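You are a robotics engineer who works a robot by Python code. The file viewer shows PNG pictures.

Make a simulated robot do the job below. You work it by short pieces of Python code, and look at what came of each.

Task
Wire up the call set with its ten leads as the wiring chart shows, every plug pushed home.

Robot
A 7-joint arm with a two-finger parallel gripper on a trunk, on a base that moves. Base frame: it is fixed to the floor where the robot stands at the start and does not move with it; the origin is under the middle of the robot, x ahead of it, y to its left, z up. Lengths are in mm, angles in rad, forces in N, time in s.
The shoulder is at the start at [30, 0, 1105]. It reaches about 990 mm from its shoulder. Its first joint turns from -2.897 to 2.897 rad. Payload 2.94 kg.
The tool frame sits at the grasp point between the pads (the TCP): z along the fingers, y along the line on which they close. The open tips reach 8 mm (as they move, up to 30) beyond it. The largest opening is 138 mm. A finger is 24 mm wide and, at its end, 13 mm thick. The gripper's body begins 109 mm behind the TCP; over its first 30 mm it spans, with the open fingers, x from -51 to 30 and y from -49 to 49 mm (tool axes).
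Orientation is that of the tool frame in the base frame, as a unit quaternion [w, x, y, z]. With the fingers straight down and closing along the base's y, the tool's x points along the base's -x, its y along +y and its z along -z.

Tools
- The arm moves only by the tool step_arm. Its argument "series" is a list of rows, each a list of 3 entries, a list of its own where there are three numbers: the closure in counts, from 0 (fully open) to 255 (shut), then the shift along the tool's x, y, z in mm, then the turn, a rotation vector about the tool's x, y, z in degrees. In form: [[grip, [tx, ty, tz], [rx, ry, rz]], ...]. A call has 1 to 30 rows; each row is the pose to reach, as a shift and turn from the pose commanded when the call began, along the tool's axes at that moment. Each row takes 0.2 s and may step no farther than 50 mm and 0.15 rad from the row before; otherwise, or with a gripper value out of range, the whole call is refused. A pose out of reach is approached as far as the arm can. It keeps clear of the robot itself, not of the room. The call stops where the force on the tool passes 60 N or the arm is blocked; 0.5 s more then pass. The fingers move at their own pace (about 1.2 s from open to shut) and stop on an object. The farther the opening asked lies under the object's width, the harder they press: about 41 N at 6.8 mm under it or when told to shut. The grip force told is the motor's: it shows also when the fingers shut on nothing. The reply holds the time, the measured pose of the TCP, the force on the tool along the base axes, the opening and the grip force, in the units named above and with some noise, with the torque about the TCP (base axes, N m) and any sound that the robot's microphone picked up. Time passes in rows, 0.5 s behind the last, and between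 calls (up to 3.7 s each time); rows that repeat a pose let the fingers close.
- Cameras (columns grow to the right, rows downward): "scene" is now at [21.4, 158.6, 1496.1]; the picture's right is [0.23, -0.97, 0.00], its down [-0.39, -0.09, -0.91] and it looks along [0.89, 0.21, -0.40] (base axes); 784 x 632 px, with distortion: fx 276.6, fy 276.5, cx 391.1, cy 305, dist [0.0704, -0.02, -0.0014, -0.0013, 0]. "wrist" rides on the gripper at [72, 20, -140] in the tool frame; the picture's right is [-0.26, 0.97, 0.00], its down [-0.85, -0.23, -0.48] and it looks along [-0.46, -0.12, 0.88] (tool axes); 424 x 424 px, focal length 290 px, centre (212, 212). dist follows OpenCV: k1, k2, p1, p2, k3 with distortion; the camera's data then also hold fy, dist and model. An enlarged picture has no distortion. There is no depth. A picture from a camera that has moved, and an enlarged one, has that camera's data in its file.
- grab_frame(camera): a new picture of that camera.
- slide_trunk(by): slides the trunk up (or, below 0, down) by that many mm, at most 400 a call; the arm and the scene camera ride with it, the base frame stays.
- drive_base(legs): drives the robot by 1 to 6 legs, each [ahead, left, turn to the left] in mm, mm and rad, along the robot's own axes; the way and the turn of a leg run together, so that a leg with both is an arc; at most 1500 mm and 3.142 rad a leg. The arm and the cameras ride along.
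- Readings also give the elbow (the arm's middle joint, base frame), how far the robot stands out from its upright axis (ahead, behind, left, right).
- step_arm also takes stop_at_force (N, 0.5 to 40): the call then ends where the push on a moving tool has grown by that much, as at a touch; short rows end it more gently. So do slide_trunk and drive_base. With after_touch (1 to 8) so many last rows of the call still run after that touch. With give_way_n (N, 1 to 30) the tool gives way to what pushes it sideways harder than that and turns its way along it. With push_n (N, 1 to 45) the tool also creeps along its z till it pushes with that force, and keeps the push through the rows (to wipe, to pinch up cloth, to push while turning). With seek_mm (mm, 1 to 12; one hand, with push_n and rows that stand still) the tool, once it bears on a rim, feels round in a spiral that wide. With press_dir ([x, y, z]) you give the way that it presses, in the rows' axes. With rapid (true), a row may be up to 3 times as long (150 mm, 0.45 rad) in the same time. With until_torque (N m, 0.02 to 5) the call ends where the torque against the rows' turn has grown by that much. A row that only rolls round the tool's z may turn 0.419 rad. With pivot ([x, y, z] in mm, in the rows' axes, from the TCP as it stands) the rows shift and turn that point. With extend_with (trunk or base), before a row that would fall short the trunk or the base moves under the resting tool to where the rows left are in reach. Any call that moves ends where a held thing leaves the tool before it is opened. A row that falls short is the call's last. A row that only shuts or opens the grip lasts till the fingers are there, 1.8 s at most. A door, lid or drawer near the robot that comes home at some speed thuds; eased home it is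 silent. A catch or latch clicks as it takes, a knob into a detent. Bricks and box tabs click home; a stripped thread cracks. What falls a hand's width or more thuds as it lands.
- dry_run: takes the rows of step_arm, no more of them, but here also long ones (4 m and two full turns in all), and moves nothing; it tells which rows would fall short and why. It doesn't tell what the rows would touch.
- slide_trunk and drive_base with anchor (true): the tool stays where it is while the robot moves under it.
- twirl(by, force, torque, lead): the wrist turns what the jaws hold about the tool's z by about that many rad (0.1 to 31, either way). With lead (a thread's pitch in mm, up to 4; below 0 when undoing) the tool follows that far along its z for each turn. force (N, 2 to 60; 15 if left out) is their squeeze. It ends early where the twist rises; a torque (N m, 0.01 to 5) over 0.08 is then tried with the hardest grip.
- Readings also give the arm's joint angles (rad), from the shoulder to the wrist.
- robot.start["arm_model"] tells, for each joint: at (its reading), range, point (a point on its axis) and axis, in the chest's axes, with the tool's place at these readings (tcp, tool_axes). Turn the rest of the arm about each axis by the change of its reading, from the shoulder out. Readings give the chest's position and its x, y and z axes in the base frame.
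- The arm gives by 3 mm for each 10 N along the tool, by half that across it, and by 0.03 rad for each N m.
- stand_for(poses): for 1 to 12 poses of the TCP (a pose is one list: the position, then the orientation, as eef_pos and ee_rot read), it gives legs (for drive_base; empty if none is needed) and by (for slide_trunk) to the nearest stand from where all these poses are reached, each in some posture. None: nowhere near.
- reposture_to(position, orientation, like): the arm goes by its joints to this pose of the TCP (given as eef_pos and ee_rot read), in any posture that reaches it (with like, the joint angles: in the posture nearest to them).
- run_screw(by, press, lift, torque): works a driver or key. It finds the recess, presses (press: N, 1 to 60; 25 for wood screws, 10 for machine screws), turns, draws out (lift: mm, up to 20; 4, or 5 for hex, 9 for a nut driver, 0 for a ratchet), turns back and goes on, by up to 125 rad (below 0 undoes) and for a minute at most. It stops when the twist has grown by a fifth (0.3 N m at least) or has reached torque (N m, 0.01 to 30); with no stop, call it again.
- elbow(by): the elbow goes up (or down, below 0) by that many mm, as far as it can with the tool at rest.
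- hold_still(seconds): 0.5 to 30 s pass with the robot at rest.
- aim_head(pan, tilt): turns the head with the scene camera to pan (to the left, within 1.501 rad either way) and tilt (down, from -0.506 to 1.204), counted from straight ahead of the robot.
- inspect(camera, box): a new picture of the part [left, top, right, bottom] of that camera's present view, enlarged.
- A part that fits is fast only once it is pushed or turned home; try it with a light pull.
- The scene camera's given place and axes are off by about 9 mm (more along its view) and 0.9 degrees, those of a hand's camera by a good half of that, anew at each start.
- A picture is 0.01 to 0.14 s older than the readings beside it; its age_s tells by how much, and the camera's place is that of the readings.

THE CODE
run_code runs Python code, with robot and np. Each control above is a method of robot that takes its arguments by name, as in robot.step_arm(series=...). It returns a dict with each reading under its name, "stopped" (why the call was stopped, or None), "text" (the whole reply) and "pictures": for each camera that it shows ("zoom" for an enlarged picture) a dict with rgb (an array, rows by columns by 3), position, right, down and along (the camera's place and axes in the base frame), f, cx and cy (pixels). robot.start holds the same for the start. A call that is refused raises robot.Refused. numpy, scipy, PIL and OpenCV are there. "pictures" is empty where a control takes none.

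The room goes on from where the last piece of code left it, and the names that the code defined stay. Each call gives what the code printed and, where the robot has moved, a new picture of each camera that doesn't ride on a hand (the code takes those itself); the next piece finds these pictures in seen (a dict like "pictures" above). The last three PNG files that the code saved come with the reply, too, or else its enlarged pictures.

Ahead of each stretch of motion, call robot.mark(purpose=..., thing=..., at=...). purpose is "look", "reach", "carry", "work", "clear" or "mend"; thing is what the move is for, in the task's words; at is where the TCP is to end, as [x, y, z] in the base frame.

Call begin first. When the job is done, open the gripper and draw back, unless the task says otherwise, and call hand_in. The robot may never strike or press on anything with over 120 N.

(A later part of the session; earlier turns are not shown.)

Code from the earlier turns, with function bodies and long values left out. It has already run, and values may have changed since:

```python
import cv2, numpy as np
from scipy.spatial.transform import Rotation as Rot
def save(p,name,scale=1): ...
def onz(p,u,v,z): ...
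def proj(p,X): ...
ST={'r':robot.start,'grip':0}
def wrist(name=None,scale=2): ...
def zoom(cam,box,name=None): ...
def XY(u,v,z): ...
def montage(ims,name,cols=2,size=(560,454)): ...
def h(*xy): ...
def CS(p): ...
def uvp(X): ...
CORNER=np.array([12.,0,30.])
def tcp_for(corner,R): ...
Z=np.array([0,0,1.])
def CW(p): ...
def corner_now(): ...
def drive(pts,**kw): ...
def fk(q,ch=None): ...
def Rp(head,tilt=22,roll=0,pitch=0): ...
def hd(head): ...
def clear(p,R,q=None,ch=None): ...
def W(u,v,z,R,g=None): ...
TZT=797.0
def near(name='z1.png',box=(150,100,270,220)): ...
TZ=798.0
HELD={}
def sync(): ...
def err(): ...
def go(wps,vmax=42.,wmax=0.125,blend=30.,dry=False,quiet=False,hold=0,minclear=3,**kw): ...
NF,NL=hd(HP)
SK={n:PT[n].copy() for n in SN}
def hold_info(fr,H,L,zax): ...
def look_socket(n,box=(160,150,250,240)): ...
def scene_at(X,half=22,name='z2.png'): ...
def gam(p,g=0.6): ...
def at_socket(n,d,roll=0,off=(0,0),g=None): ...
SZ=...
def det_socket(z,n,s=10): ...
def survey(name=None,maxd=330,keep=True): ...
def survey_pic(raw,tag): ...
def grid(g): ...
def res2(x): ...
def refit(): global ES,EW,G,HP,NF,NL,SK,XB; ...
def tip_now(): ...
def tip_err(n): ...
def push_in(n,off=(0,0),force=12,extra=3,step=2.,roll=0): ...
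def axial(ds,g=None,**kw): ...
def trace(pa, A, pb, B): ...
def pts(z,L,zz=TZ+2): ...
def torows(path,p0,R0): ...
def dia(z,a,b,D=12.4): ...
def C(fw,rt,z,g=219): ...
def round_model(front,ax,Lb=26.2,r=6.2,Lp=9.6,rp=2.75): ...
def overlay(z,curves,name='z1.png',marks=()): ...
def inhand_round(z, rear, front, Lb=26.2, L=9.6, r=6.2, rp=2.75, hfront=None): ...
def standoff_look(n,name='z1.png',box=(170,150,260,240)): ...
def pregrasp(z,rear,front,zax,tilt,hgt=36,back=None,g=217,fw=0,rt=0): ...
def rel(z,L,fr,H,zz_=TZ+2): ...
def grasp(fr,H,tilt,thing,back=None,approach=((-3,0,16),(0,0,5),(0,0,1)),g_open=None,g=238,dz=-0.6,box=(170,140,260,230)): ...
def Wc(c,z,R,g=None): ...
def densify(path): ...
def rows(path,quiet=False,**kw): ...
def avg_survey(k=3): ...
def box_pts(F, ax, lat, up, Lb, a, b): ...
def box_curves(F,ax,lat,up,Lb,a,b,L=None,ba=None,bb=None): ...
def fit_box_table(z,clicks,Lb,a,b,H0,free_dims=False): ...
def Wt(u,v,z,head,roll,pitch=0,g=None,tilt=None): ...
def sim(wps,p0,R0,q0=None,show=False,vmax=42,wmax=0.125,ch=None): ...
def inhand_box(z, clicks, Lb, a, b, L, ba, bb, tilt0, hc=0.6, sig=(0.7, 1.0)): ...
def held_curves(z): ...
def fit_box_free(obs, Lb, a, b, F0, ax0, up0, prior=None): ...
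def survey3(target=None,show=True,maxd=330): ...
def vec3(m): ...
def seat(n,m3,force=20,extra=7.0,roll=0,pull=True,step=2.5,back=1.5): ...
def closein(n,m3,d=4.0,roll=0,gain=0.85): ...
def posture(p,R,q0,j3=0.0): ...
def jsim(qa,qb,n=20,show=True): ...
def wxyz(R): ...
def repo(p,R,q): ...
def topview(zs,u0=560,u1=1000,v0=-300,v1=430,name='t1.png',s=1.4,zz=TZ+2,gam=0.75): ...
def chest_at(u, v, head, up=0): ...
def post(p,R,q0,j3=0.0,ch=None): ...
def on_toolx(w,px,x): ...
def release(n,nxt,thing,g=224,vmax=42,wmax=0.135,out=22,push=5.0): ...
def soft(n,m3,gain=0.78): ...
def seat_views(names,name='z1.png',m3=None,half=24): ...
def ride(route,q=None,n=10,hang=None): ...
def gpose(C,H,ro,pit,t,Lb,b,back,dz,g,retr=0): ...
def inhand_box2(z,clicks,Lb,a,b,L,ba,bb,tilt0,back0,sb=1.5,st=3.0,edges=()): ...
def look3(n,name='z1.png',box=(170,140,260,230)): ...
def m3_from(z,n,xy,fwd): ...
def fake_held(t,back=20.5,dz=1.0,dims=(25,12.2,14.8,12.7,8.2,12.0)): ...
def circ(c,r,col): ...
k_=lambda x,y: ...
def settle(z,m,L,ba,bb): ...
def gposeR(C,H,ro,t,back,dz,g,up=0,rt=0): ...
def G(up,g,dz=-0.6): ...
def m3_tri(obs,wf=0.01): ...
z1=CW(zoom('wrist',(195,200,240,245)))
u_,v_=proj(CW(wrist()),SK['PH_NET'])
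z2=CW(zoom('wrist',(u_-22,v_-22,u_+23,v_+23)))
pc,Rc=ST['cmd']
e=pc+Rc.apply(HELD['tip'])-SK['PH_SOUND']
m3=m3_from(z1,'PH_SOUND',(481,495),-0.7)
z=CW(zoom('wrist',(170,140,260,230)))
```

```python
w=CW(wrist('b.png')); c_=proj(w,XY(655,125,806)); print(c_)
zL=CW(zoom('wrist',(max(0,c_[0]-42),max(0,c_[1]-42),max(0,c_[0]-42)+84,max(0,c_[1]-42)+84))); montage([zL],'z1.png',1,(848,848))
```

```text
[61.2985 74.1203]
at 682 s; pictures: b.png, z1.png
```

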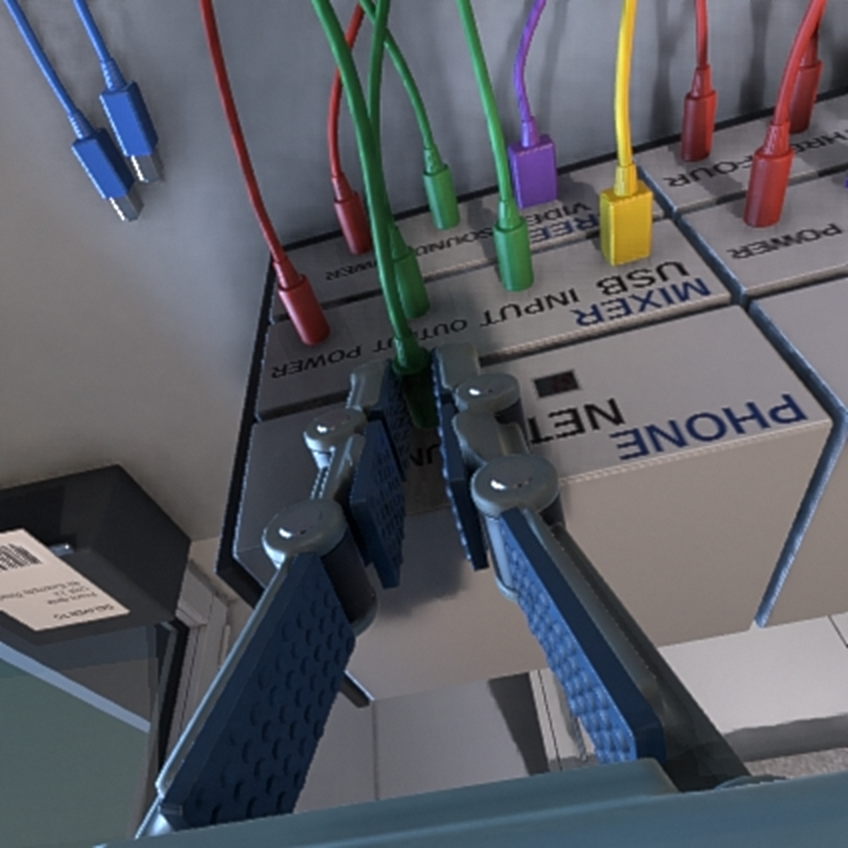

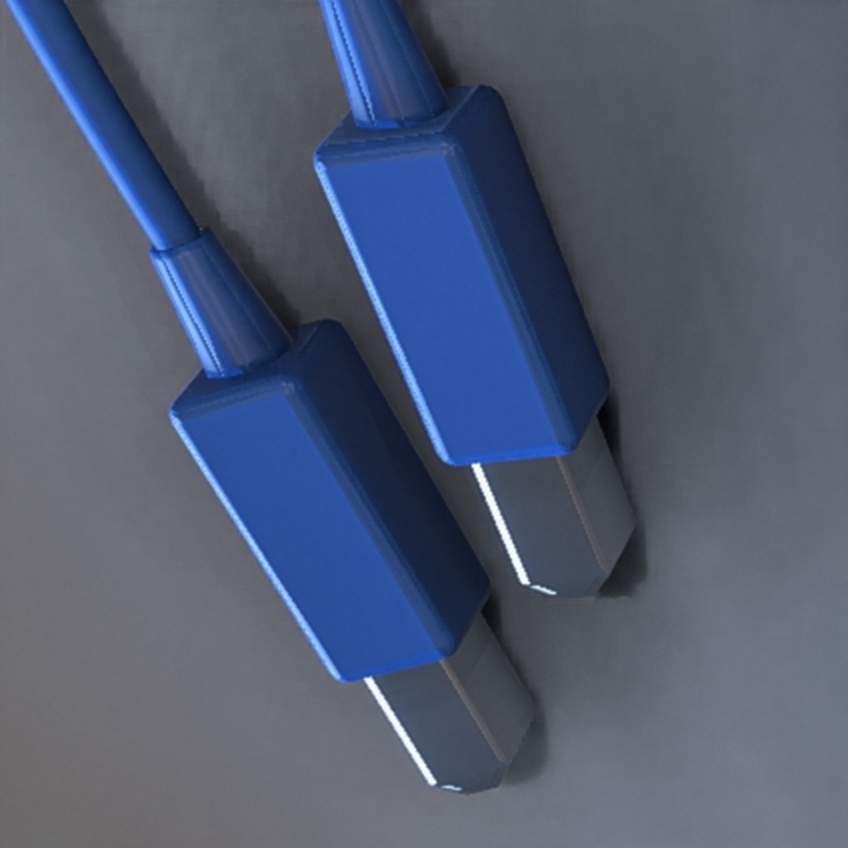

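```python
cR={'rtr':(166,411),'rtl':(293,382),'ftr':(338,684),'ftl':(451,659),'rbl':(336,316),'fbl':(493,592)}
cL={'rtr':(311,152),'rtl':(451,139),'ftr':(446,467),'ftl':(574,456),'rbl':(494,83),'fbl':(613,388)}
fR,HR,mR=fit_box_table(zL,cR,25,12.2,14.7,185); fL,HL,mL=fit_box_table(zL,cL,25,12.2,14.7,175)
f_,l_=hd(HR)
for nm,mm in (('R',mR),('L',mL)):
    P=box_pts(*mm); print(nm,{k:(round(float((v-fR)@f_),1),round(float((v-fR)@l_),1)) for k,v in P.items() if k[1]=='t'})
print([ (lambda X:(round(float((X-fR)@f_)),round(float((X-fR)@l_))))(onz(w,*h(*xy),TZ+4)) for xy in [(72,112),(45,60),(8,2),(108,62),(95,30),(80,2)]])
```

```text
front [637.8 136.8 805.5] head 180.3 dz 0.2 dims [25.  12.2 14.7] rms 3.4
front [653.  116.4 805.8] head 173.2 dz 0.5 dims [25.  12.2 14.7] rms 3.6
R {'rtl': (-25.0, 6.1), 'rtr': (-25.0, -6.1), 'ftl': (0.0, 6.1), 'ftr': (-0.0, -6.1)}
L {'rtl': (-39.2, 29.6), 'rtr': (-40.7, 17.5), 'ftl': (-14.4, 26.5), 'ftr': (-15.9, 14.4)}
[(-35, -2), (-55, -1), (-76, -2), (-49, 23), (-60, 25), (-70, 25)]
at 682 s; pictures: none, as the robot has not moved
```

```python
HG_=dict(HELD); tb=54; f_,l_=hd(HL); R=Rp(HL,tb); c=fL-f_*24; c[2]=TZT+28; pre=(tcp_for(c-f_*8,R),R,220); c0=c.copy(); c0[2]=TZT+0.8; fin=(tcp_for(c0,R),R,220)
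nxt=[W(655,22,1005,Rp(182,22),222),W(705,95,965,Rp(177,38),220),W(700,112,875,Rp(174,50),220),pre]
pc,Rc=ST['cmd']; fake_held(tb,back=24)
car=[Wt(645,116,860,174,0),Wt(660,70,950,178,35),Wt(655,-10,985,182,80),at_socket('PH_NET',20,90,off=(0,22)),at_socket('PH_NET',9,90),at_socket('PH_NET',-12.4,90)]
o=sim(nxt+[fin]+car,pc-Rc.apply([0,0,22]),Rc,show=3); print(o)
for t,bk in ((50,27),(52,26),(54,24)):
    fake_held(t,back=bk)
    for d in (12,-12.4):
        p,R,g=at_socket('SW_LINE',d,90); q2,e_=post(p,R,o['q'],o['q'][2]); print(t,d,{k:v for k,v in clear(p,R,q2).items() if v[0]<45},q2.round(2))
HELD.clear(); HELD.update(HG_)
```

```text
0 [-0.32  0.75 -0.46  1.57  0.59  0.59 -0.46] elbow [1026.  -48. 1466.] wrist [ 737.   20. 1277.]
3 [ 0.59  0.66  0.53  2.1   0.71 -0.28 -0.97] elbow [1073.  144. 1491.] wrist [ 876.   81. 1206.]
6 [ 0.82  1.22  0.67  2.1   0.11 -0.9  -0.81] elbow [1031.  260. 1324.] wrist [ 921.   86. 1038.]
9 [ 0.87  1.21  0.71  2.1   0.06 -0.85 -0.77] elbow [1044.  271. 1328.] wrist [ 920.   96. 1049.]
12 [ 1.16  1.24  0.91  2.15 -0.14 -0.55 -0.56] elbow [1120.  329. 1322.] wrist [ 933.  144. 1088.]
15 [ 1.36  1.46  1.09  2.12 -0.26 -0.28 -0.43] elbow [1180.  367. 1247.] wrist [ 934.  175. 1084.]
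18 [ 1.46  1.79  1.2   2.04 -0.3  -0.05 -0.37] elbow [1214.  365. 1135.] wrist [ 927.  182. 1044.]
21 [ 1.41  2.06  1.31  1.83 -0.21  0.17 -0.42] elbow [1202.  327. 1047.] wrist [886. 182. 994.]
{'n': 24, 'lim': 0.0, 'dq': 0.63, 'tot': 13.3, 'em': 0.143, 'cl': {'window': (19, 'elbow', 16)}, 'q': array([ 1.29,  2.06,  1.35,  1.68,  0.02,  0.22, -0.64]), 'elbow': array([1165.,  314., 1048.])}
50 12 {'red': (15, 'cam'), 'yel': (36, 'cam')} [ 0.94  2.06  1.2   1.82 -1.16 -0.35  0.62]
50 -12.4 {'stack': (34, 'finger'), 'red': (39, 'cam')} [ 0.89  2.06  1.25  1.73 -1.23 -0.32  0.71]
52 12 {'red': (15, 'cam'), 'yel': (32, 'cam')} [ 0.93  2.06  1.19  1.83 -1.07 -0.4   0.52]
52 -12.4 {'stack': (34, 'finger'), 'red': (39, 'cam'), 'yel': (43, 'cam')} [ 0.88  2.06  1.24  1.75 -1.12 -0.37  0.6 ]
54 12 {'block': (41, 'j6'), 'red': (18, 'cam'), 'yel': (28, 'cam')} [ 0.92  2.06  1.18  1.85 -1.   -0.45  0.46]
54 -12.4 {'stack': (34, 'finger'), 'block': (43, 'j6'), 'red': (34, 'j6'), 'yel': (40, 'cam')} [ 0.87  2.06  1.23  1.77 -1.04 -0.42  0.52]
at 682 s; pictures: none, as the robot has not moved
```

```python
out=[W(650,25,1005,Rp(182,22),222),W(640,130,1020,Rp(178,28),220)]
o1=sim(out,pc-Rc.apply([0,0,22]),Rc); print(o1)
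fake_held(tb,back=24)
car=[Wt(645,116,860,174,0),Wt(660,70,950,178,35),Wt(655,-10,985,182,80),at_socket('PH_NET',20,90,off=(0,22)),at_socket('PH_NET',9,90),at_socket('PH_NET',-12.4,90)]
for st in [(1440,-80,180),(1450,-140,180),(1480,-80,180)]:
    ch=chest_at(*st); p_,R_,_,_=fk(np.array(o1['q']),ch); R_=Rot.from_matrix(R_)
    app=[W(715,100,900,Rp(174,48),220),pre]
    o=sim(app+[fin]+car,p_,R_,q0=o1['q'],ch=ch,show=3 if st[1]==-140 else False); print(st,uvp(p_+R_.apply(CORNER)),o)
HELD.clear(); HELD.update(HG_)
```

```text
{'n': 5, 'lim': 0.9, 'dq': 0.09, 'tot': 1.3, 'em': 0.0, 'cl': {}, 'q': array([-0.07,  0.65, -0.37,  1.67,  0.7 ,  0.45, -0.71]), 'elbow': array([1041.,   18., 1491.])}
(1440, -80, 180) [ 768.8   22.8 1019.4] {'n': 23, 'lim': 0.22, 'dq': 0.51, 'tot': 10.3, 'em': 0.0, 'cl': {}, 'q': array([ 0.87,  1.84,  1.17,  0.93,  0.64,  0.72, -0.76]), 'elbow': array([1166.,  159., 1116.])}
0 [ 0.01  0.67 -0.3   1.68  0.76  0.38 -0.8 ] elbow [1174. -132. 1486.] wrist [ 913.  -28. 1274.]
3 [ 0.77  0.97  0.56  1.64  0.91 -0.16 -1.45] elbow [1183.   61. 1402.] wrist [ 927.   46. 1161.]
6 [ 1.    1.52  0.92  1.41  0.35 -0.36 -1.46] elbow [1204.  145. 1223.] wrist [ 922.   83. 1022.]
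9 [ 1.03  1.45  0.93  1.42  0.42 -0.25 -1.45] elbow [1211.  150. 1246.] wrist [ 921.  100. 1054.]
12 [ 1.09  1.38  0.93  1.41  0.6   0.09 -1.33] elbow [1233.  161. 1273.] wrist [ 933.  147. 1090.]
15 [ 1.1   1.4   0.91  1.33  0.7   0.39 -1.16] elbow [1235.  164. 1264.] wrist [ 934.  176. 1083.]
18 [ 1.08  1.51  0.92  1.23  0.78  0.63 -1.  ] elbow [1227.  162. 1225.] wrist [ 927.  182. 1043.]
21 [ 0.93  1.7   0.95  0.94  0.85  0.87 -0.79] elbow [1187.  124. 1158.] wrist [888. 164. 976.]
(1450, -140, 180) [ 778.8  -37.2 1019.4] {'n': 24, 'lim': 0.27, 'dq': 0.37, 'tot': 11.0, 'em': 0.0, 'cl': {}, 'q': array([ 0.75,  1.79,  0.94,  0.61,  0.83,  0.97, -0.67]), 'elbow': array([1150.,   73., 1124.])}
(1480, -80, 180) [ 808.8   22.8 1019.4] {'n': 23, 'lim': 0.22, 'dq': 0.36, 'tot': 10.6, 'em': 0.0, 'cl': {}, 'q': array([ 0.66,  1.84,  1.08,  0.58,  0.73,  0.87, -0.66]), 'elbow': array([1163.,  103., 1113.])}
at 682 s; pictures: none, as the robot has not moved
```

```python
out=[W(650,25,1005,Rp(182,22),222),W(610,215,1000,Rp(176,30),220)]
out=[W(655,28,1003,Rp(182,22),222),W(650,130,1010,Rp(178,27),220),W(605,240,985,Rp(174,32),220)]
o1=sim(out,pc-Rc.apply([0,0,22]),Rc); print(o1); tr=ride([(1435,-125,180)],q=o1['q'])
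r=release('PH_SOUND',out,'last blue lead',g=224,push=7.5)
robot.mark(purpose='reach',thing='last blue lead',at=list(XY(tr[-1][0],tr[-1][1],1015)))
r=drive([(1435,-125,180)]); sync(); print(uvp(corner_now()))
w=CW(wrist('b.png')); c_=proj(w,XY(660,125,806)); zL=CW(zoom('wrist',(c_[0]-34,c_[1]-34,c_[0]+34,c_[1]+34))); montage([zL],'z1.png',1,(848,848))
```

```text
{'n': 8, 'lim': 0.88, 'dq': 0.1, 'tot': 2.4, 'em': 0.0, 'cl': {}, 'q': array([ 0.2 ,  0.81, -0.25,  1.49,  0.8 ,  0.41, -0.89]), 'elbow': array([1008.,   87., 1448.])}
end [1435. -125.] tool [728.0, 89.0]
{'chart': 341, 'stack': 89, 'block': 239, 'red': 177, 'yel': 279, 'printer': 174, 'window': 164, 'table': 212, 'base-table': 40}
rows 15 clear {'stack': (6, 'finger', 0)} limit margin 0.88 ikerr 0.000 q end [ 0.2   0.81 -0.25  1.49  0.8   0.41 -0.89] elbow [1008.2   86.7 1447.9]
t 685.3 F uvz [ 0.7 -0.8  0.2] T [0.03, 0.01, 0.0] open 18.3 gf 0.1 J [0.197, 0.812, -0.26, 1.485, 0.82, 0.428, -0.909] stopped None
(array([-0.8, -0.6, -0.7]), array([-0.37,  0.08, -0.22]))
t 687.5 F uvz [0.  0.6 1.3] T [-0.02, 0.01, 0.01] open 18.3 gf 0.0 J [0.195, 0.81, -0.26, 1.487, 0.82, 0.424, -0.909] stopped None
[1438.6 -124.6 -179.5] [731.0, 283.0, 283.0, 283.0]
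[728.   86.8 985.5]
at 688 s; pictures: scene, b.png, z1.png
```

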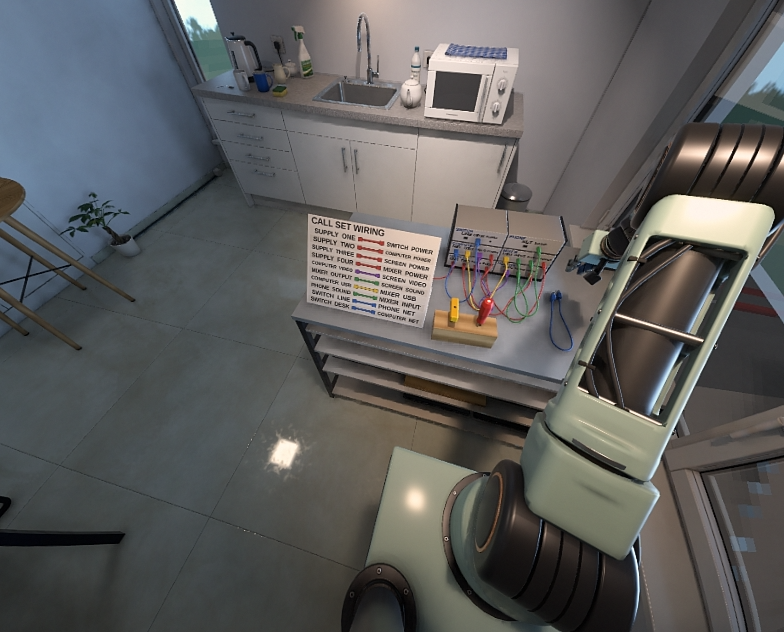

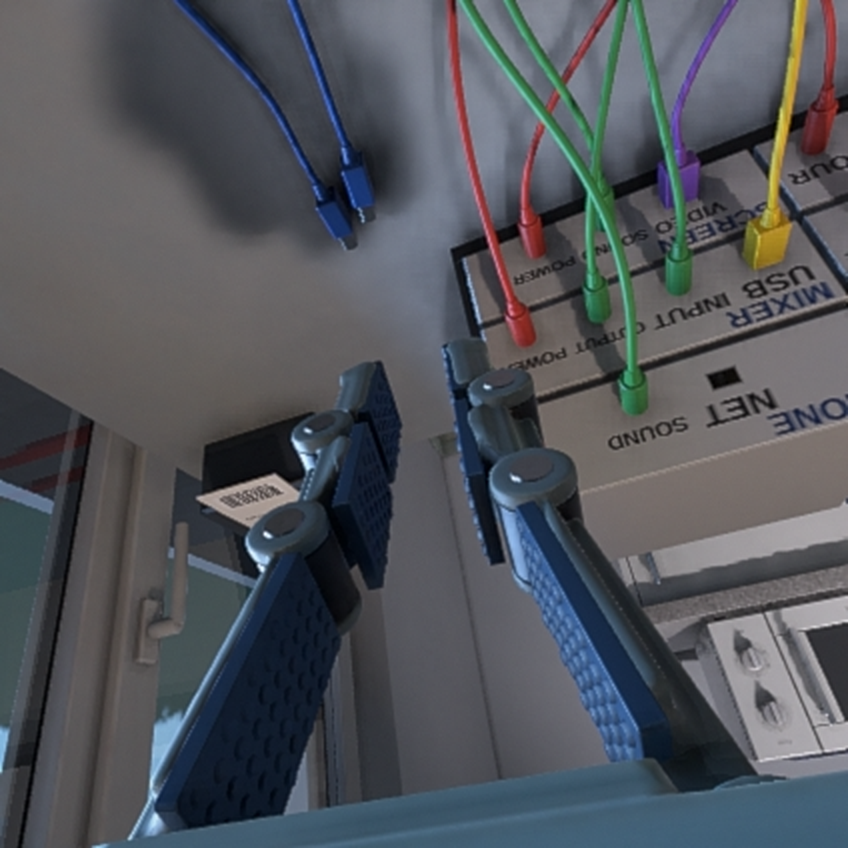

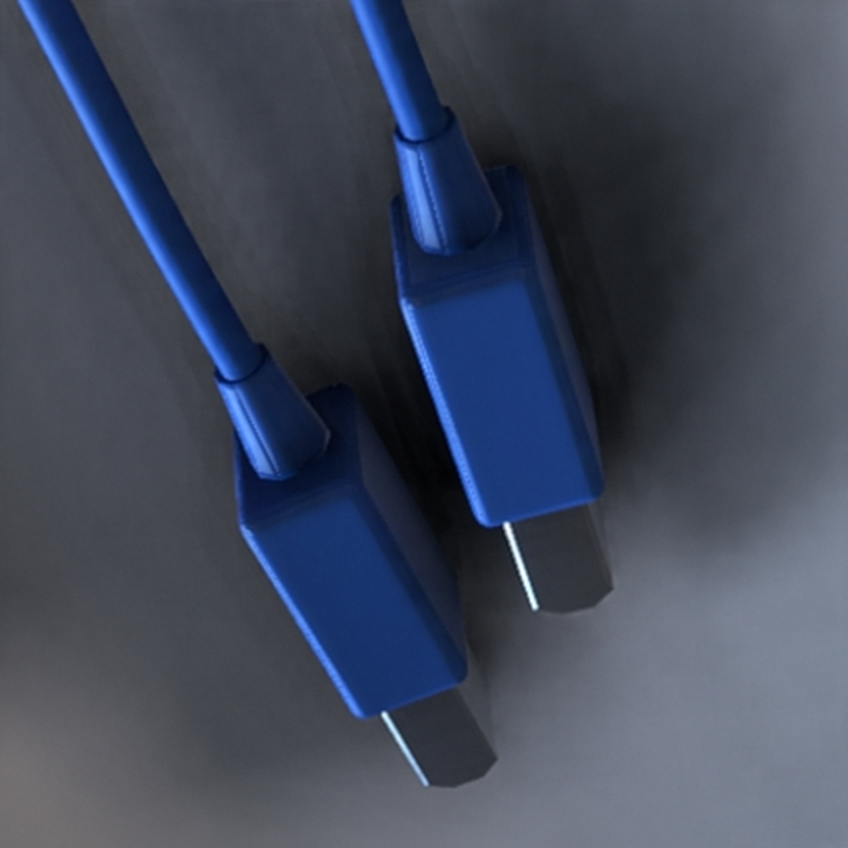

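```python
cR={'rtr':(238,531),'rtl':(357,485),'ftr':(357,721),'ftl':(469,679),'rbl':(348,381)}
cL={'rtr':(399,303),'rtl':(531,269),'ftr':(481,529),'ftl':(606,497),'rbl':(520,164),'rbr':(388,199)}
fR,HR,mR=fit_box_table(zL,cR,25,12.2,14.7,185); fL,HL,mL=fit_box_table(zL,cL,25,12.2,14.7,175)
f_,l_=hd(HL); P=box_pts(*mR); print({k:(round(float((v-fL)@f_),1),round(float((v-fL)@l_),1)) for k,v in P.items() if k[1]=='t'})
print([ (lambda X:(round(float((X-fL)@f_)),round(float((X-fL)@l_),1)))(onz(zL,*h(*xy),zz)) for xy,zz in [((285,440),TZ+7.3),((241,362),TZ+7.3),((150,210),TZ+6),((45,0),TZ+4)]])
R=Rp(HL,tb); c=fL-f_*24; c[2]=TZT+27; pre=(tcp_for(c-f_*8+l_*1,R),R,220); c0=c.copy(); c0[2]=TZT+0.8; fin=(tcp_for(c0,R),R,220)
app=[W(712,104,895,Rp(HL,48),220),pre]
print(sim(app+[fin],*ST['cmd'],show=2))
```

```text
front [636.4 137.9 805.1] head 180.5 dz -0.3 dims [25.  12.2 14.7] rms 0.9
front [651.4 117.7 805.1] head 172.9 dz -0.2 dims [25.  12.2 14.7] rms 1.0
{'rtl': (-8.2, -15.4), 'rtr': (-6.6, -27.5), 'ftl': (16.6, -12.1), 'ftr': (18.2, -24.2)}
[(-9, -21.6), (-18, -22.6), (-34, -25.3), (-53, -27.0)]
0 [ 0.31  0.83 -0.1   1.54  0.92  0.27 -1.08] elbow [1136.  -39. 1441.] wrist [ 890.   74. 1217.]
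2 [ 1.    1.28  0.87  1.61  0.62 -0.39 -1.51] elbow [1196.  152. 1306.] wrist [ 925.   78. 1095.]
4 [ 1.03  1.59  0.96  1.43  0.29 -0.42 -1.48] elbow [1197.  164. 1198.] wrist [ 916.   84. 1002.]
{'n': 6, 'lim': 0.43, 'dq': 0.61, 'tot': 5.6, 'em': 0.0, 'cl': {}, 'q': array([ 1.01,  1.63,  0.97,  1.37,  0.27, -0.4 , -1.48]), 'elbow': array([1193.,  159., 1182.])}
at 688 s; pictures: none, as the robot has not moved
```

```python
robot.mark(purpose='reach',thing='plug of the last blue lead',at=list(fin[0]))
r=go(app,vmax=30,wmax=0.07,hold=1); print(err())
zL=near('z1.png',(150,115,255,220)); w=CW(wrist('b.png'))
```

```text
rows 9 clear {'table': (43, 'finger', 7)} limit margin 0.50 ikerr 0.000 q end [ 1.03  1.56  0.96  1.46  0.3  -0.43 -1.48] elbow [1198.8  165.7 1207. ]
t 689.7 F uvz [ 0.2  0.2 -0.5] T [-0.03, 0.0, -0.04] open 18.3 gf 0.0 J [1.007, 1.515, 0.901, 1.466, 0.246, -0.414, -1.344] stopped None
(array([ 1.4,  0.6, -0.1]), array([ 0.03, -0.07,  0.14]))
at 690 s; pictures: scene, z1.png, b.png
```

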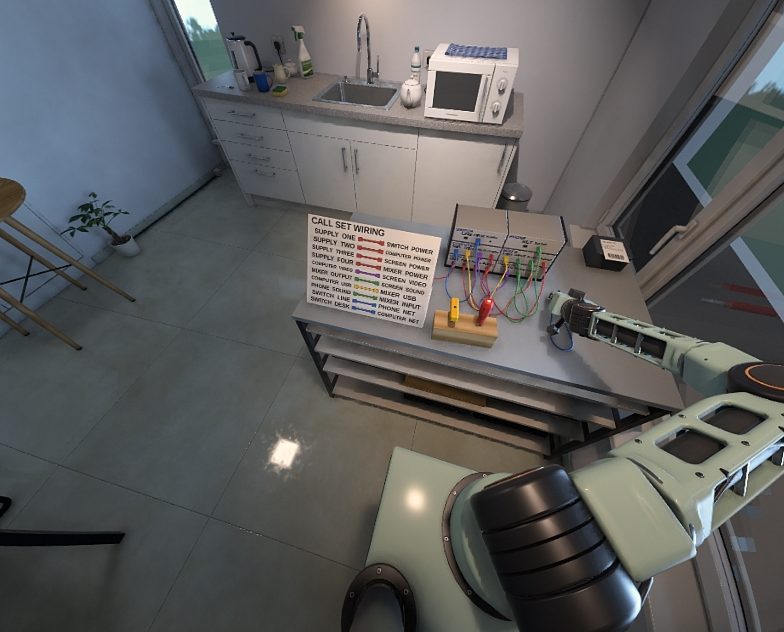

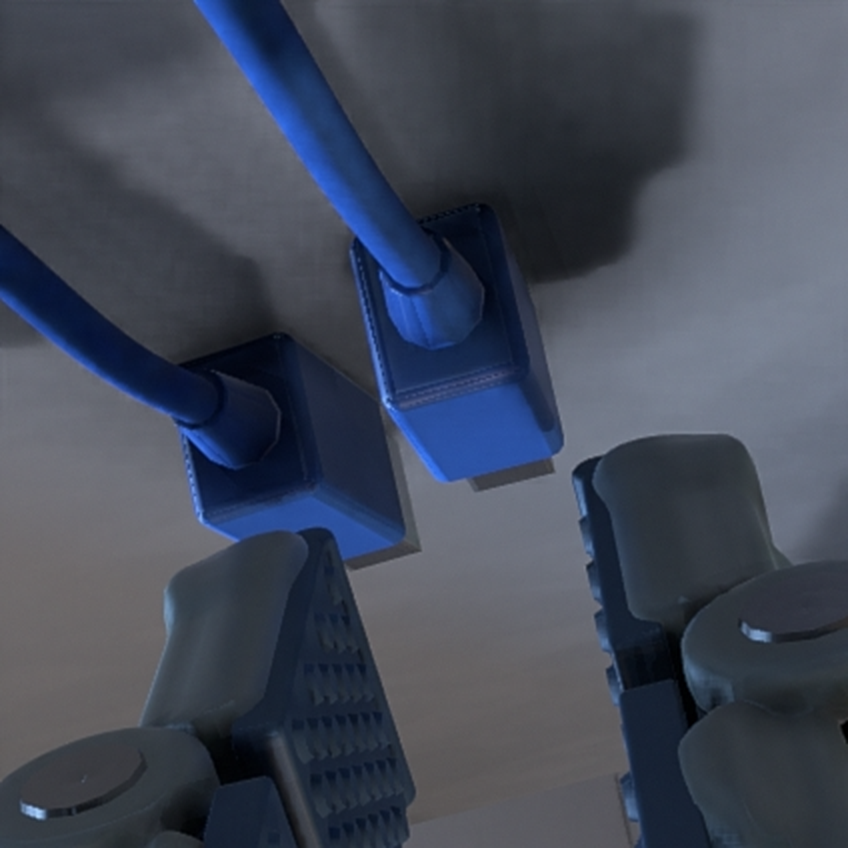

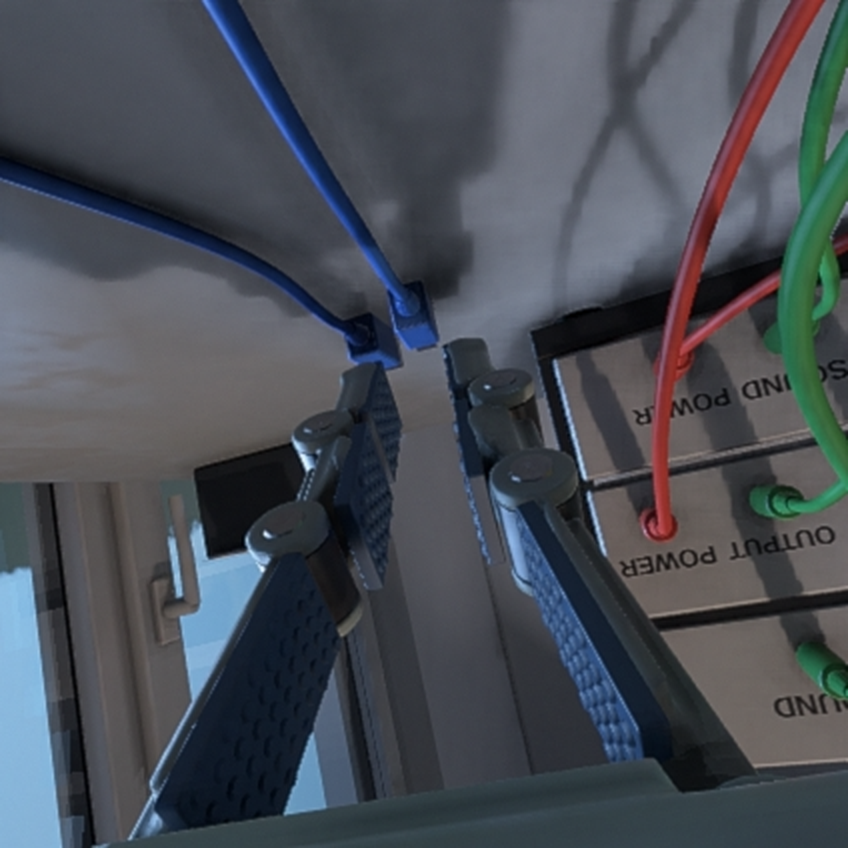

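```python
cL={'rtr':(386,411),'rtl':(529,368),'ftr':(440,485),'ftl':(566,451),'rbl':(490,200),'rbr':(347,241)}
fL2,HL2,mL2=fit_box_table(zL,cL,25,12.2,14.7,173)
d_=fL2-fL; print('shift fwd,left',round(float(d_@f_),1),round(float(d_@l_),1))
fg=fL+f_*(d_@f_)*0.35+l_*(d_@l_+0.7)
zw=grasp(fg,(HL+HL2)/2,tb,'plug of the last blue lead',back=24,approach=((-8,0,12),(-7,0,3),(-3,0,0.7)),g=255,dz=1.0)
```

```text
front [650.9 116.1 805.9] head 173.1 dz 0.5 dims [25.  12.2 14.7] rms 1.5
shift fwd,left 0.2 1.7
t 691.9 F uvz [-0.5  0.9  1.7] T [0.01, 0.07, 0.01] open 12.6 gf 40.5 J [0.969, 1.581, 0.895, 1.381, 0.204, -0.4, -1.332] stopped None
   >> mean force: [-0.18, 0.72, 2.05]
corner [675.3 110.6 799. ] want [674.8 112.4 798. ] (array([ 1.6, -1.3,  0.9]), array([ 0.07, -0.  ,  0.12]))
at 692 s; pictures: scene, z1.png
```

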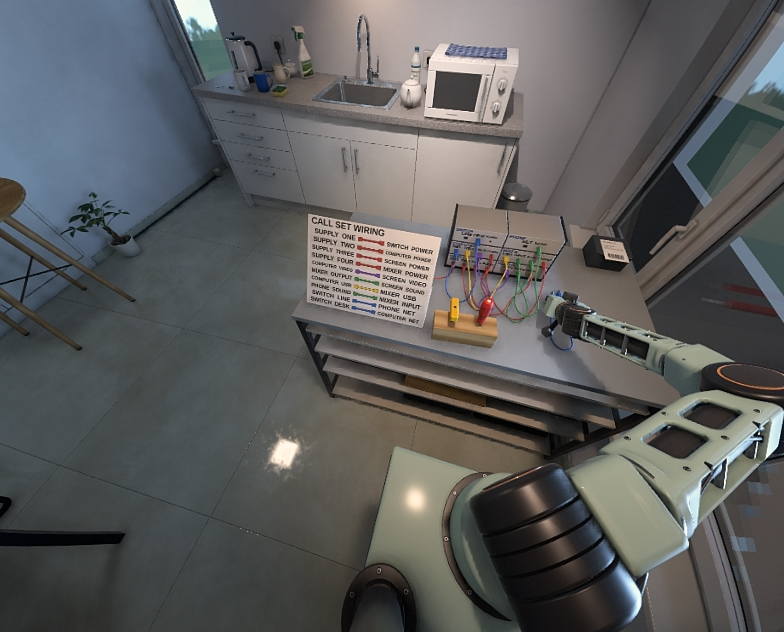

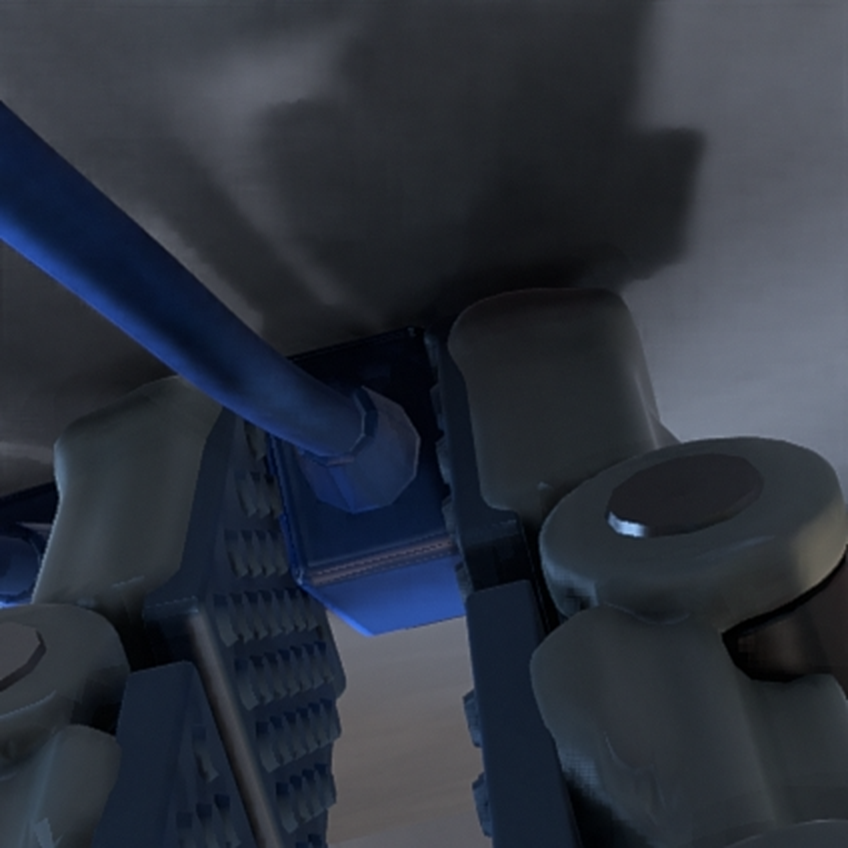

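```python
inhand_box2(zw,{'rtr':(298,585),'rbl':(426,321),'ftr':(368,637)},25,12.2,14.6,12.4,8.1,12.0,54,24.8,sb=0.6,st=0.8,edges=[('rtr','rtl',(450,547)),('ftr','ftl',(462,615)),('rbr','rbl',(300,355))])
overlay(zw,held_curves(zw),'z1.png')
sync(); t0=uvp(tip_now()); print(t0)
car=[Wt(t0[0]+3,t0[1]-1,860,174,3),Wt(655,85,955,178,35),Wt(650,0,1000,182,82),at_socket('PH_NET',16,90,off=(3,34)),at_socket('PH_NET',9,90,off=(0,8)),at_socket('PH_NET',8,90)]
print(sim(car+[at_socket('PH_NET',-12.4,90)],*ST['cmd'],show=3)); p_=go(car,dry=True)
```

```text
front in tool [-9.    0.29 44.9 ] tilt 53.2 corner behind front 24.5, above bottom -0.6 res [-0.1 -1.   1.9  1.2 -2.7  0.3  0.9  0.7 -1.3 -0.5 -1.   1. ]
[638.8 115.1 807.4]
0 [ 0.98  1.53  0.89  1.42  0.25 -0.37 -1.33] elbow [1185.  156. 1217.] wrist [ 912.   86. 1007.]
3 [ 1.08  1.39  0.92  1.47  0.41 -0.08 -1.26] elbow [1214.  173. 1268.] wrist [ 922.  134. 1076.]
6 [ 1.14  1.36  0.95  1.41  0.53  0.25 -1.13] elbow [1234.  183. 1277.] wrist [ 929.  182. 1101.]
9 [ 1.14  1.45  0.97  1.32  0.62  0.49 -1.  ] elbow [1231.  185. 1246.] wrist [ 924.  196. 1075.]
12 [ 1.12  1.57  1.01  1.24  0.71  0.68 -0.87] elbow [1224.  182. 1204.] wrist [ 916.  193. 1034.]
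15 [ 0.9   1.77  1.03  0.88  0.75  0.85 -0.75] elbow [1168.  126. 1134.] wrist [864. 161. 959.]
{'n': 17, 'lim': 0.27, 'dq': 0.14, 'tot': 4.6, 'em': 0.0, 'cl': {}, 'q': array([ 0.84,  1.79,  1.03,  0.78,  0.75,  0.89, -0.71]), 'elbow': array([1154.,  109., 1128.])}
rows 16 clear {'stack': (55, 'finger', 15), 'table': (39, 'finger', 0)} limit margin 0.29 ikerr 0.000 q end [ 0.92  1.77  1.03  0.92  0.75  0.84 -0.77] elbow [1173.2  131.  1134.3]
every row is in reach
at 692 s; pictures: scene, z1.png
```

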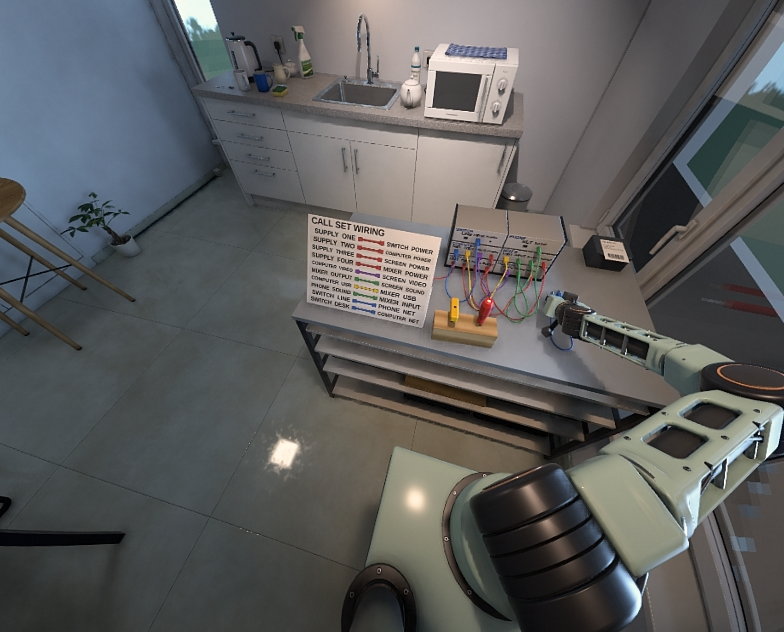

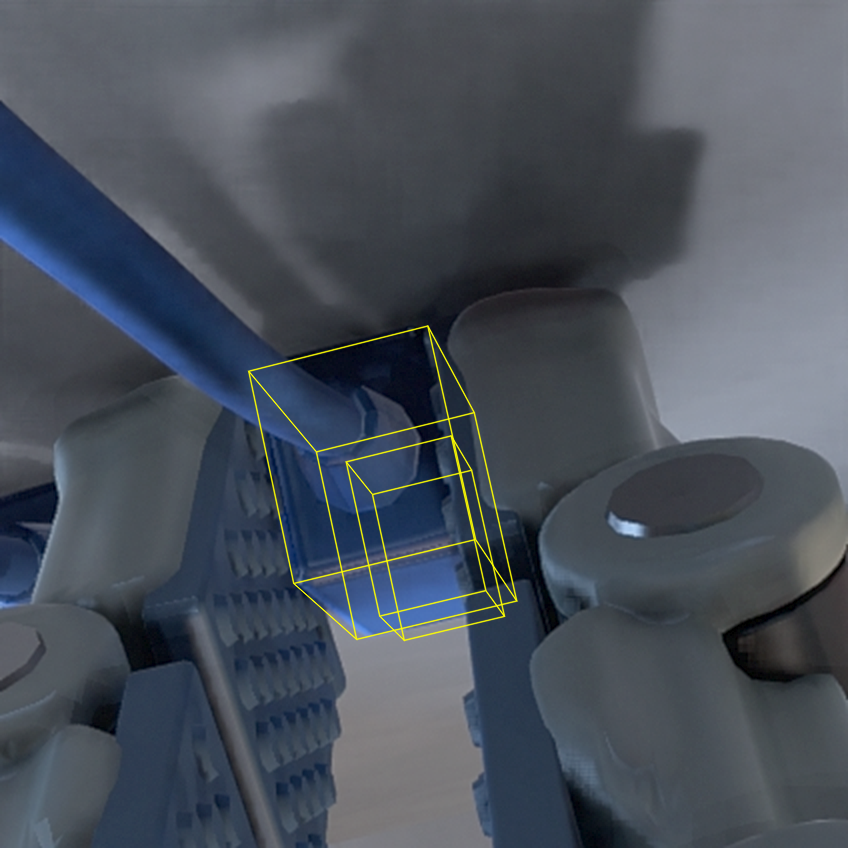

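```python
car=[Wt(t0[0]+3,t0[1]-1,865,174,3),Wt(652,88,975,178,35),Wt(648,5,1005,182,80),at_socket('PH_NET',16,90,off=(3,36)),at_socket('PH_NET',9,90,off=(0,8)),at_socket('PH_NET',8,90)]
robot.mark(purpose='carry',thing='blue plug to PHONE NET',at=list(car[-1][0]))
r=go(car,vmax=36,hold=2); print(err())
z,m3=look3('PH_NET'); w=CW(wrist('b.png'))
zs=CS(zoom('scene',[490,235,600,365])); save(zs,'a.png')
```

```text
rows 19 clear {'stack': (55, 'finger', 16), 'table': (35, 'finger', 0)} limit margin 0.30 ikerr 0.000 q end [ 0.92  1.76  1.01  0.92  0.77  0.85 -0.78] elbow [1171.9  130.5 1136.4]
t 695.9 F uvz [-0.2  0.4  0.1] T [-0.01, -0.01, 0.03] open 13.0 gf 41.6 J [0.911, 1.763, 1.004, 0.911, 0.785, 0.853, -0.785] stopped None
   >> mean force: [-0.13, 0.14, 0.03]
(array([-0.1,  1.3, -2.2]), array([ 0.15, -0.17, -0.14]))
panel offset fwd,left,up [-0.    1.85 -0.6 ] {'SW_POWER': 0.0}
tip vs socket [-7.95 -3.29 -1.73]
at 696 s; pictures: scene, z1.png, b.png, a.png
```

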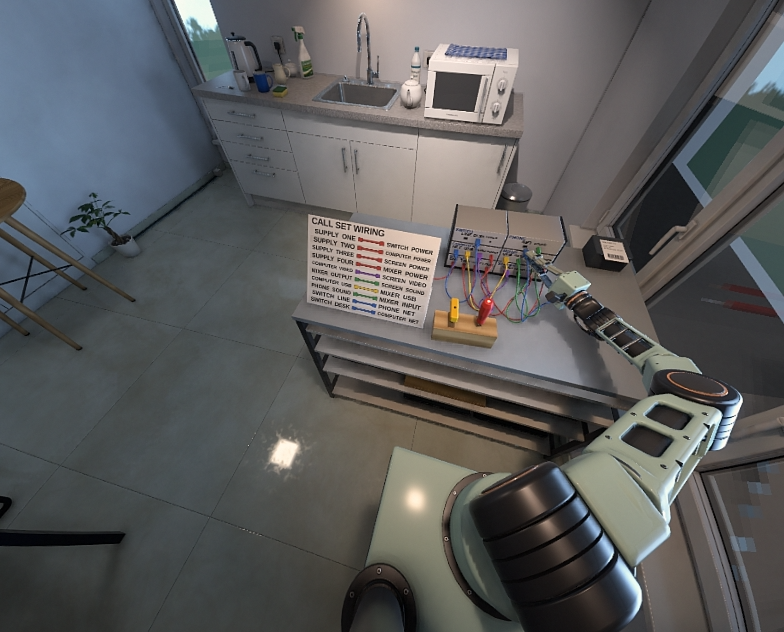

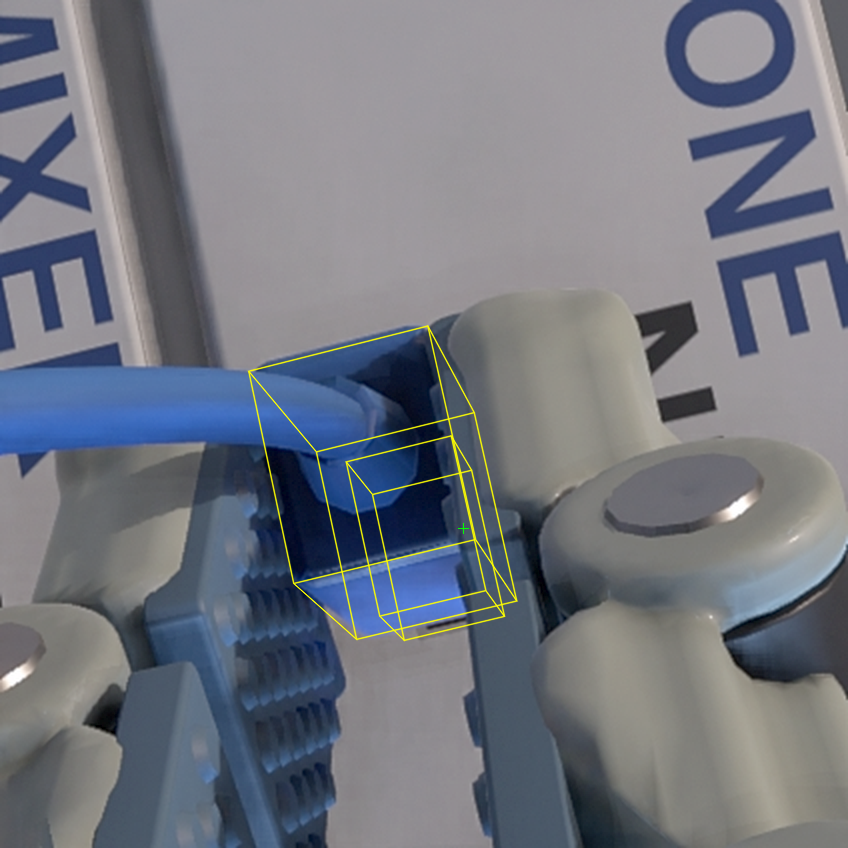

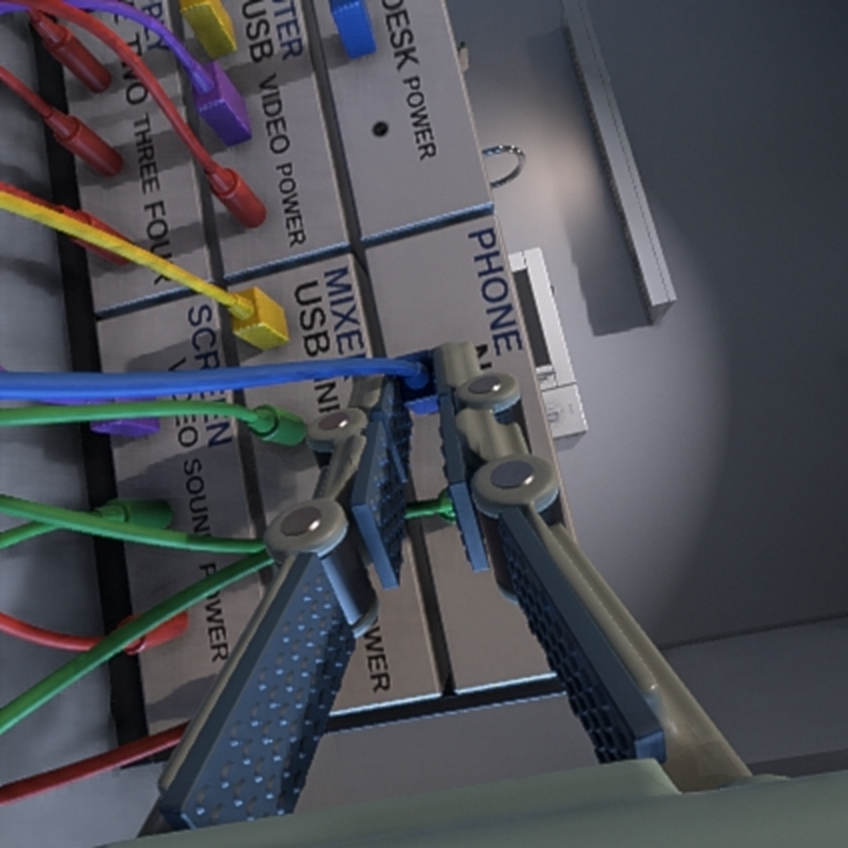

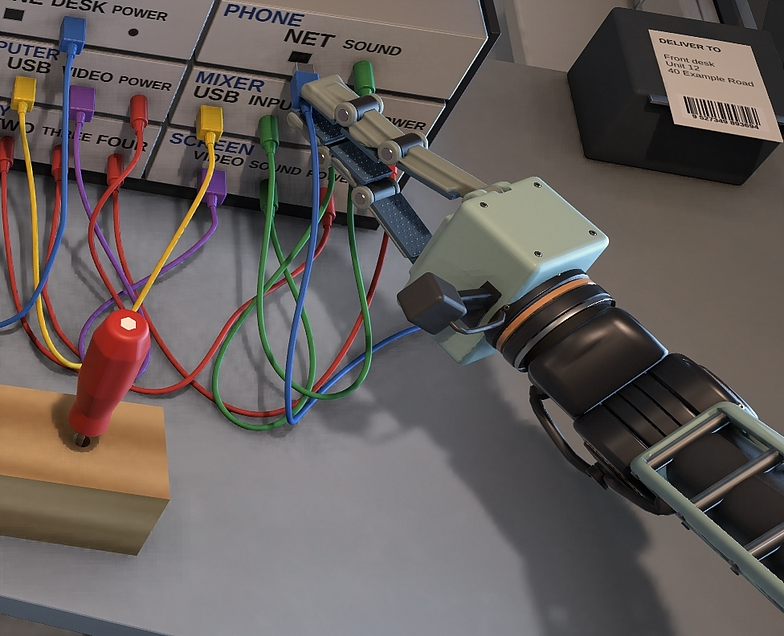

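```python
z1=CW(zoom('wrist',(195,185,235,225))); overlay(z1,held_curves(z1),'z1.png')
u_,v_=proj(w,SK['SW_POWER']); z2=CW(zoom('wrist',(u_-18,v_-18,u_+18,v_+18))); overlay(z2,[],'a.png',marks=[SK['SW_POWER']]); print(SZ['PH_NET'])
```

```text
(13, 9)
at 696 s; pictures: z1.png, a.png
```

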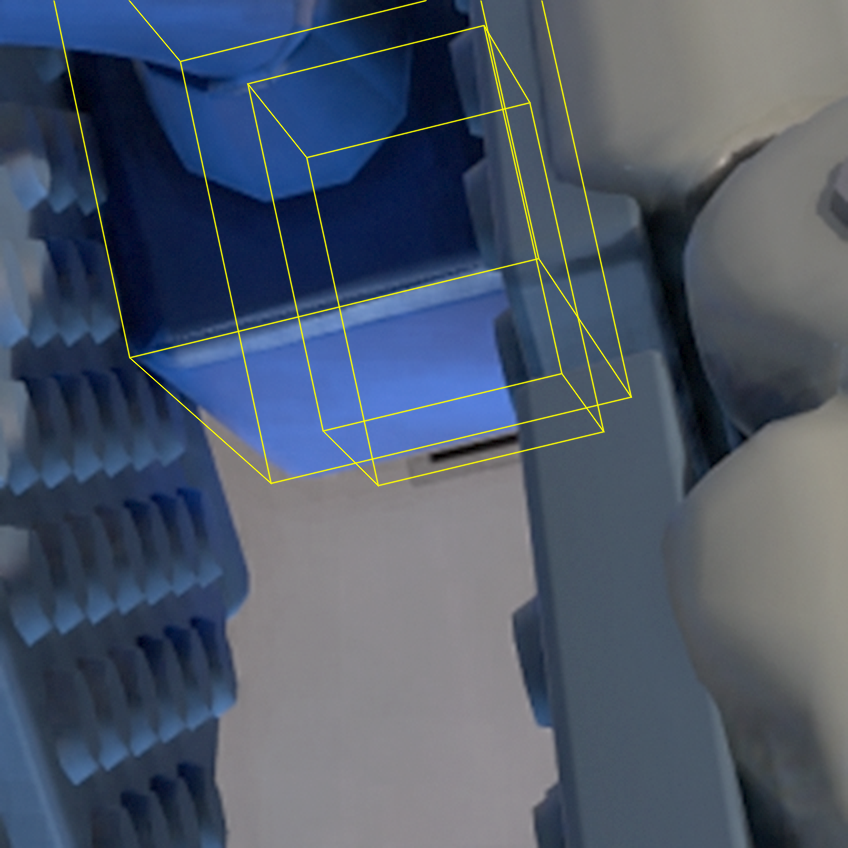

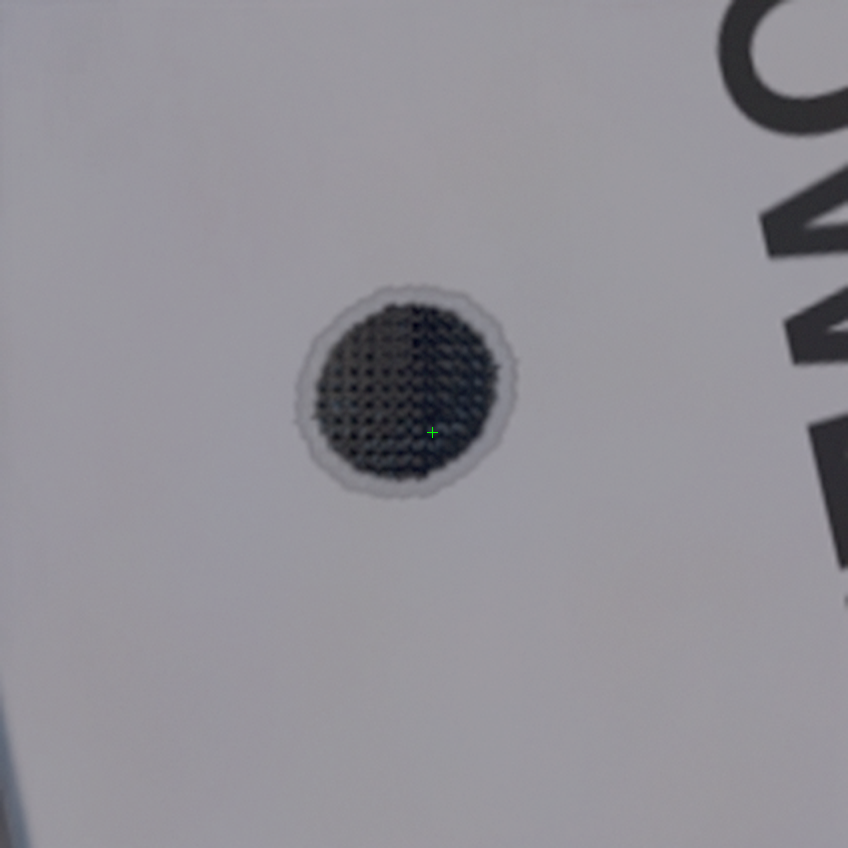

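```python
SK['_Pc']=SK['PH_NET']-NL*6.6-Z*4.6
m3=m3_tri([(z1,'_Pc',(431,463)),(z2,'SW_POWER',(406,391))],0.001); print(m3.round(2),(tip_err('PH_NET')-m3).round(2))
e=tip_err('PH_NET')-m3; assert np.abs(e[1:]).max()<4
z,m3n=closein('PH_NET',m3,d=4.5,roll=90,gain=0.78)
z1=CW(zoom('wrist',(195,185,235,225))); overlay(z1,held_curves(z1),'z1.png',marks=[SK['_Pc']+vec3(m3)])
u_,v_=proj(CW(wrist()),SK['SW_POWER']); z2=CW(zoom('wrist',(u_-18,v_-18,u_+18,v_+18))); overlay(z2,[],'a.png',marks=[SK['SW_POWER']+vec3(m3)])
```

```text
{'_Pc': 0.0, 'SW_POWER': 0.0}
[-1.66  0.59 -0.43] [-6.29 -2.03 -1.9 ]
panel offset fwd,left,up [-0.    1.    0.15] {'SW_POWER': 0.0}
tip vs socket [-5.45 -0.68 -0.45]
at 697 s; pictures: scene, z1.png, a.png
```

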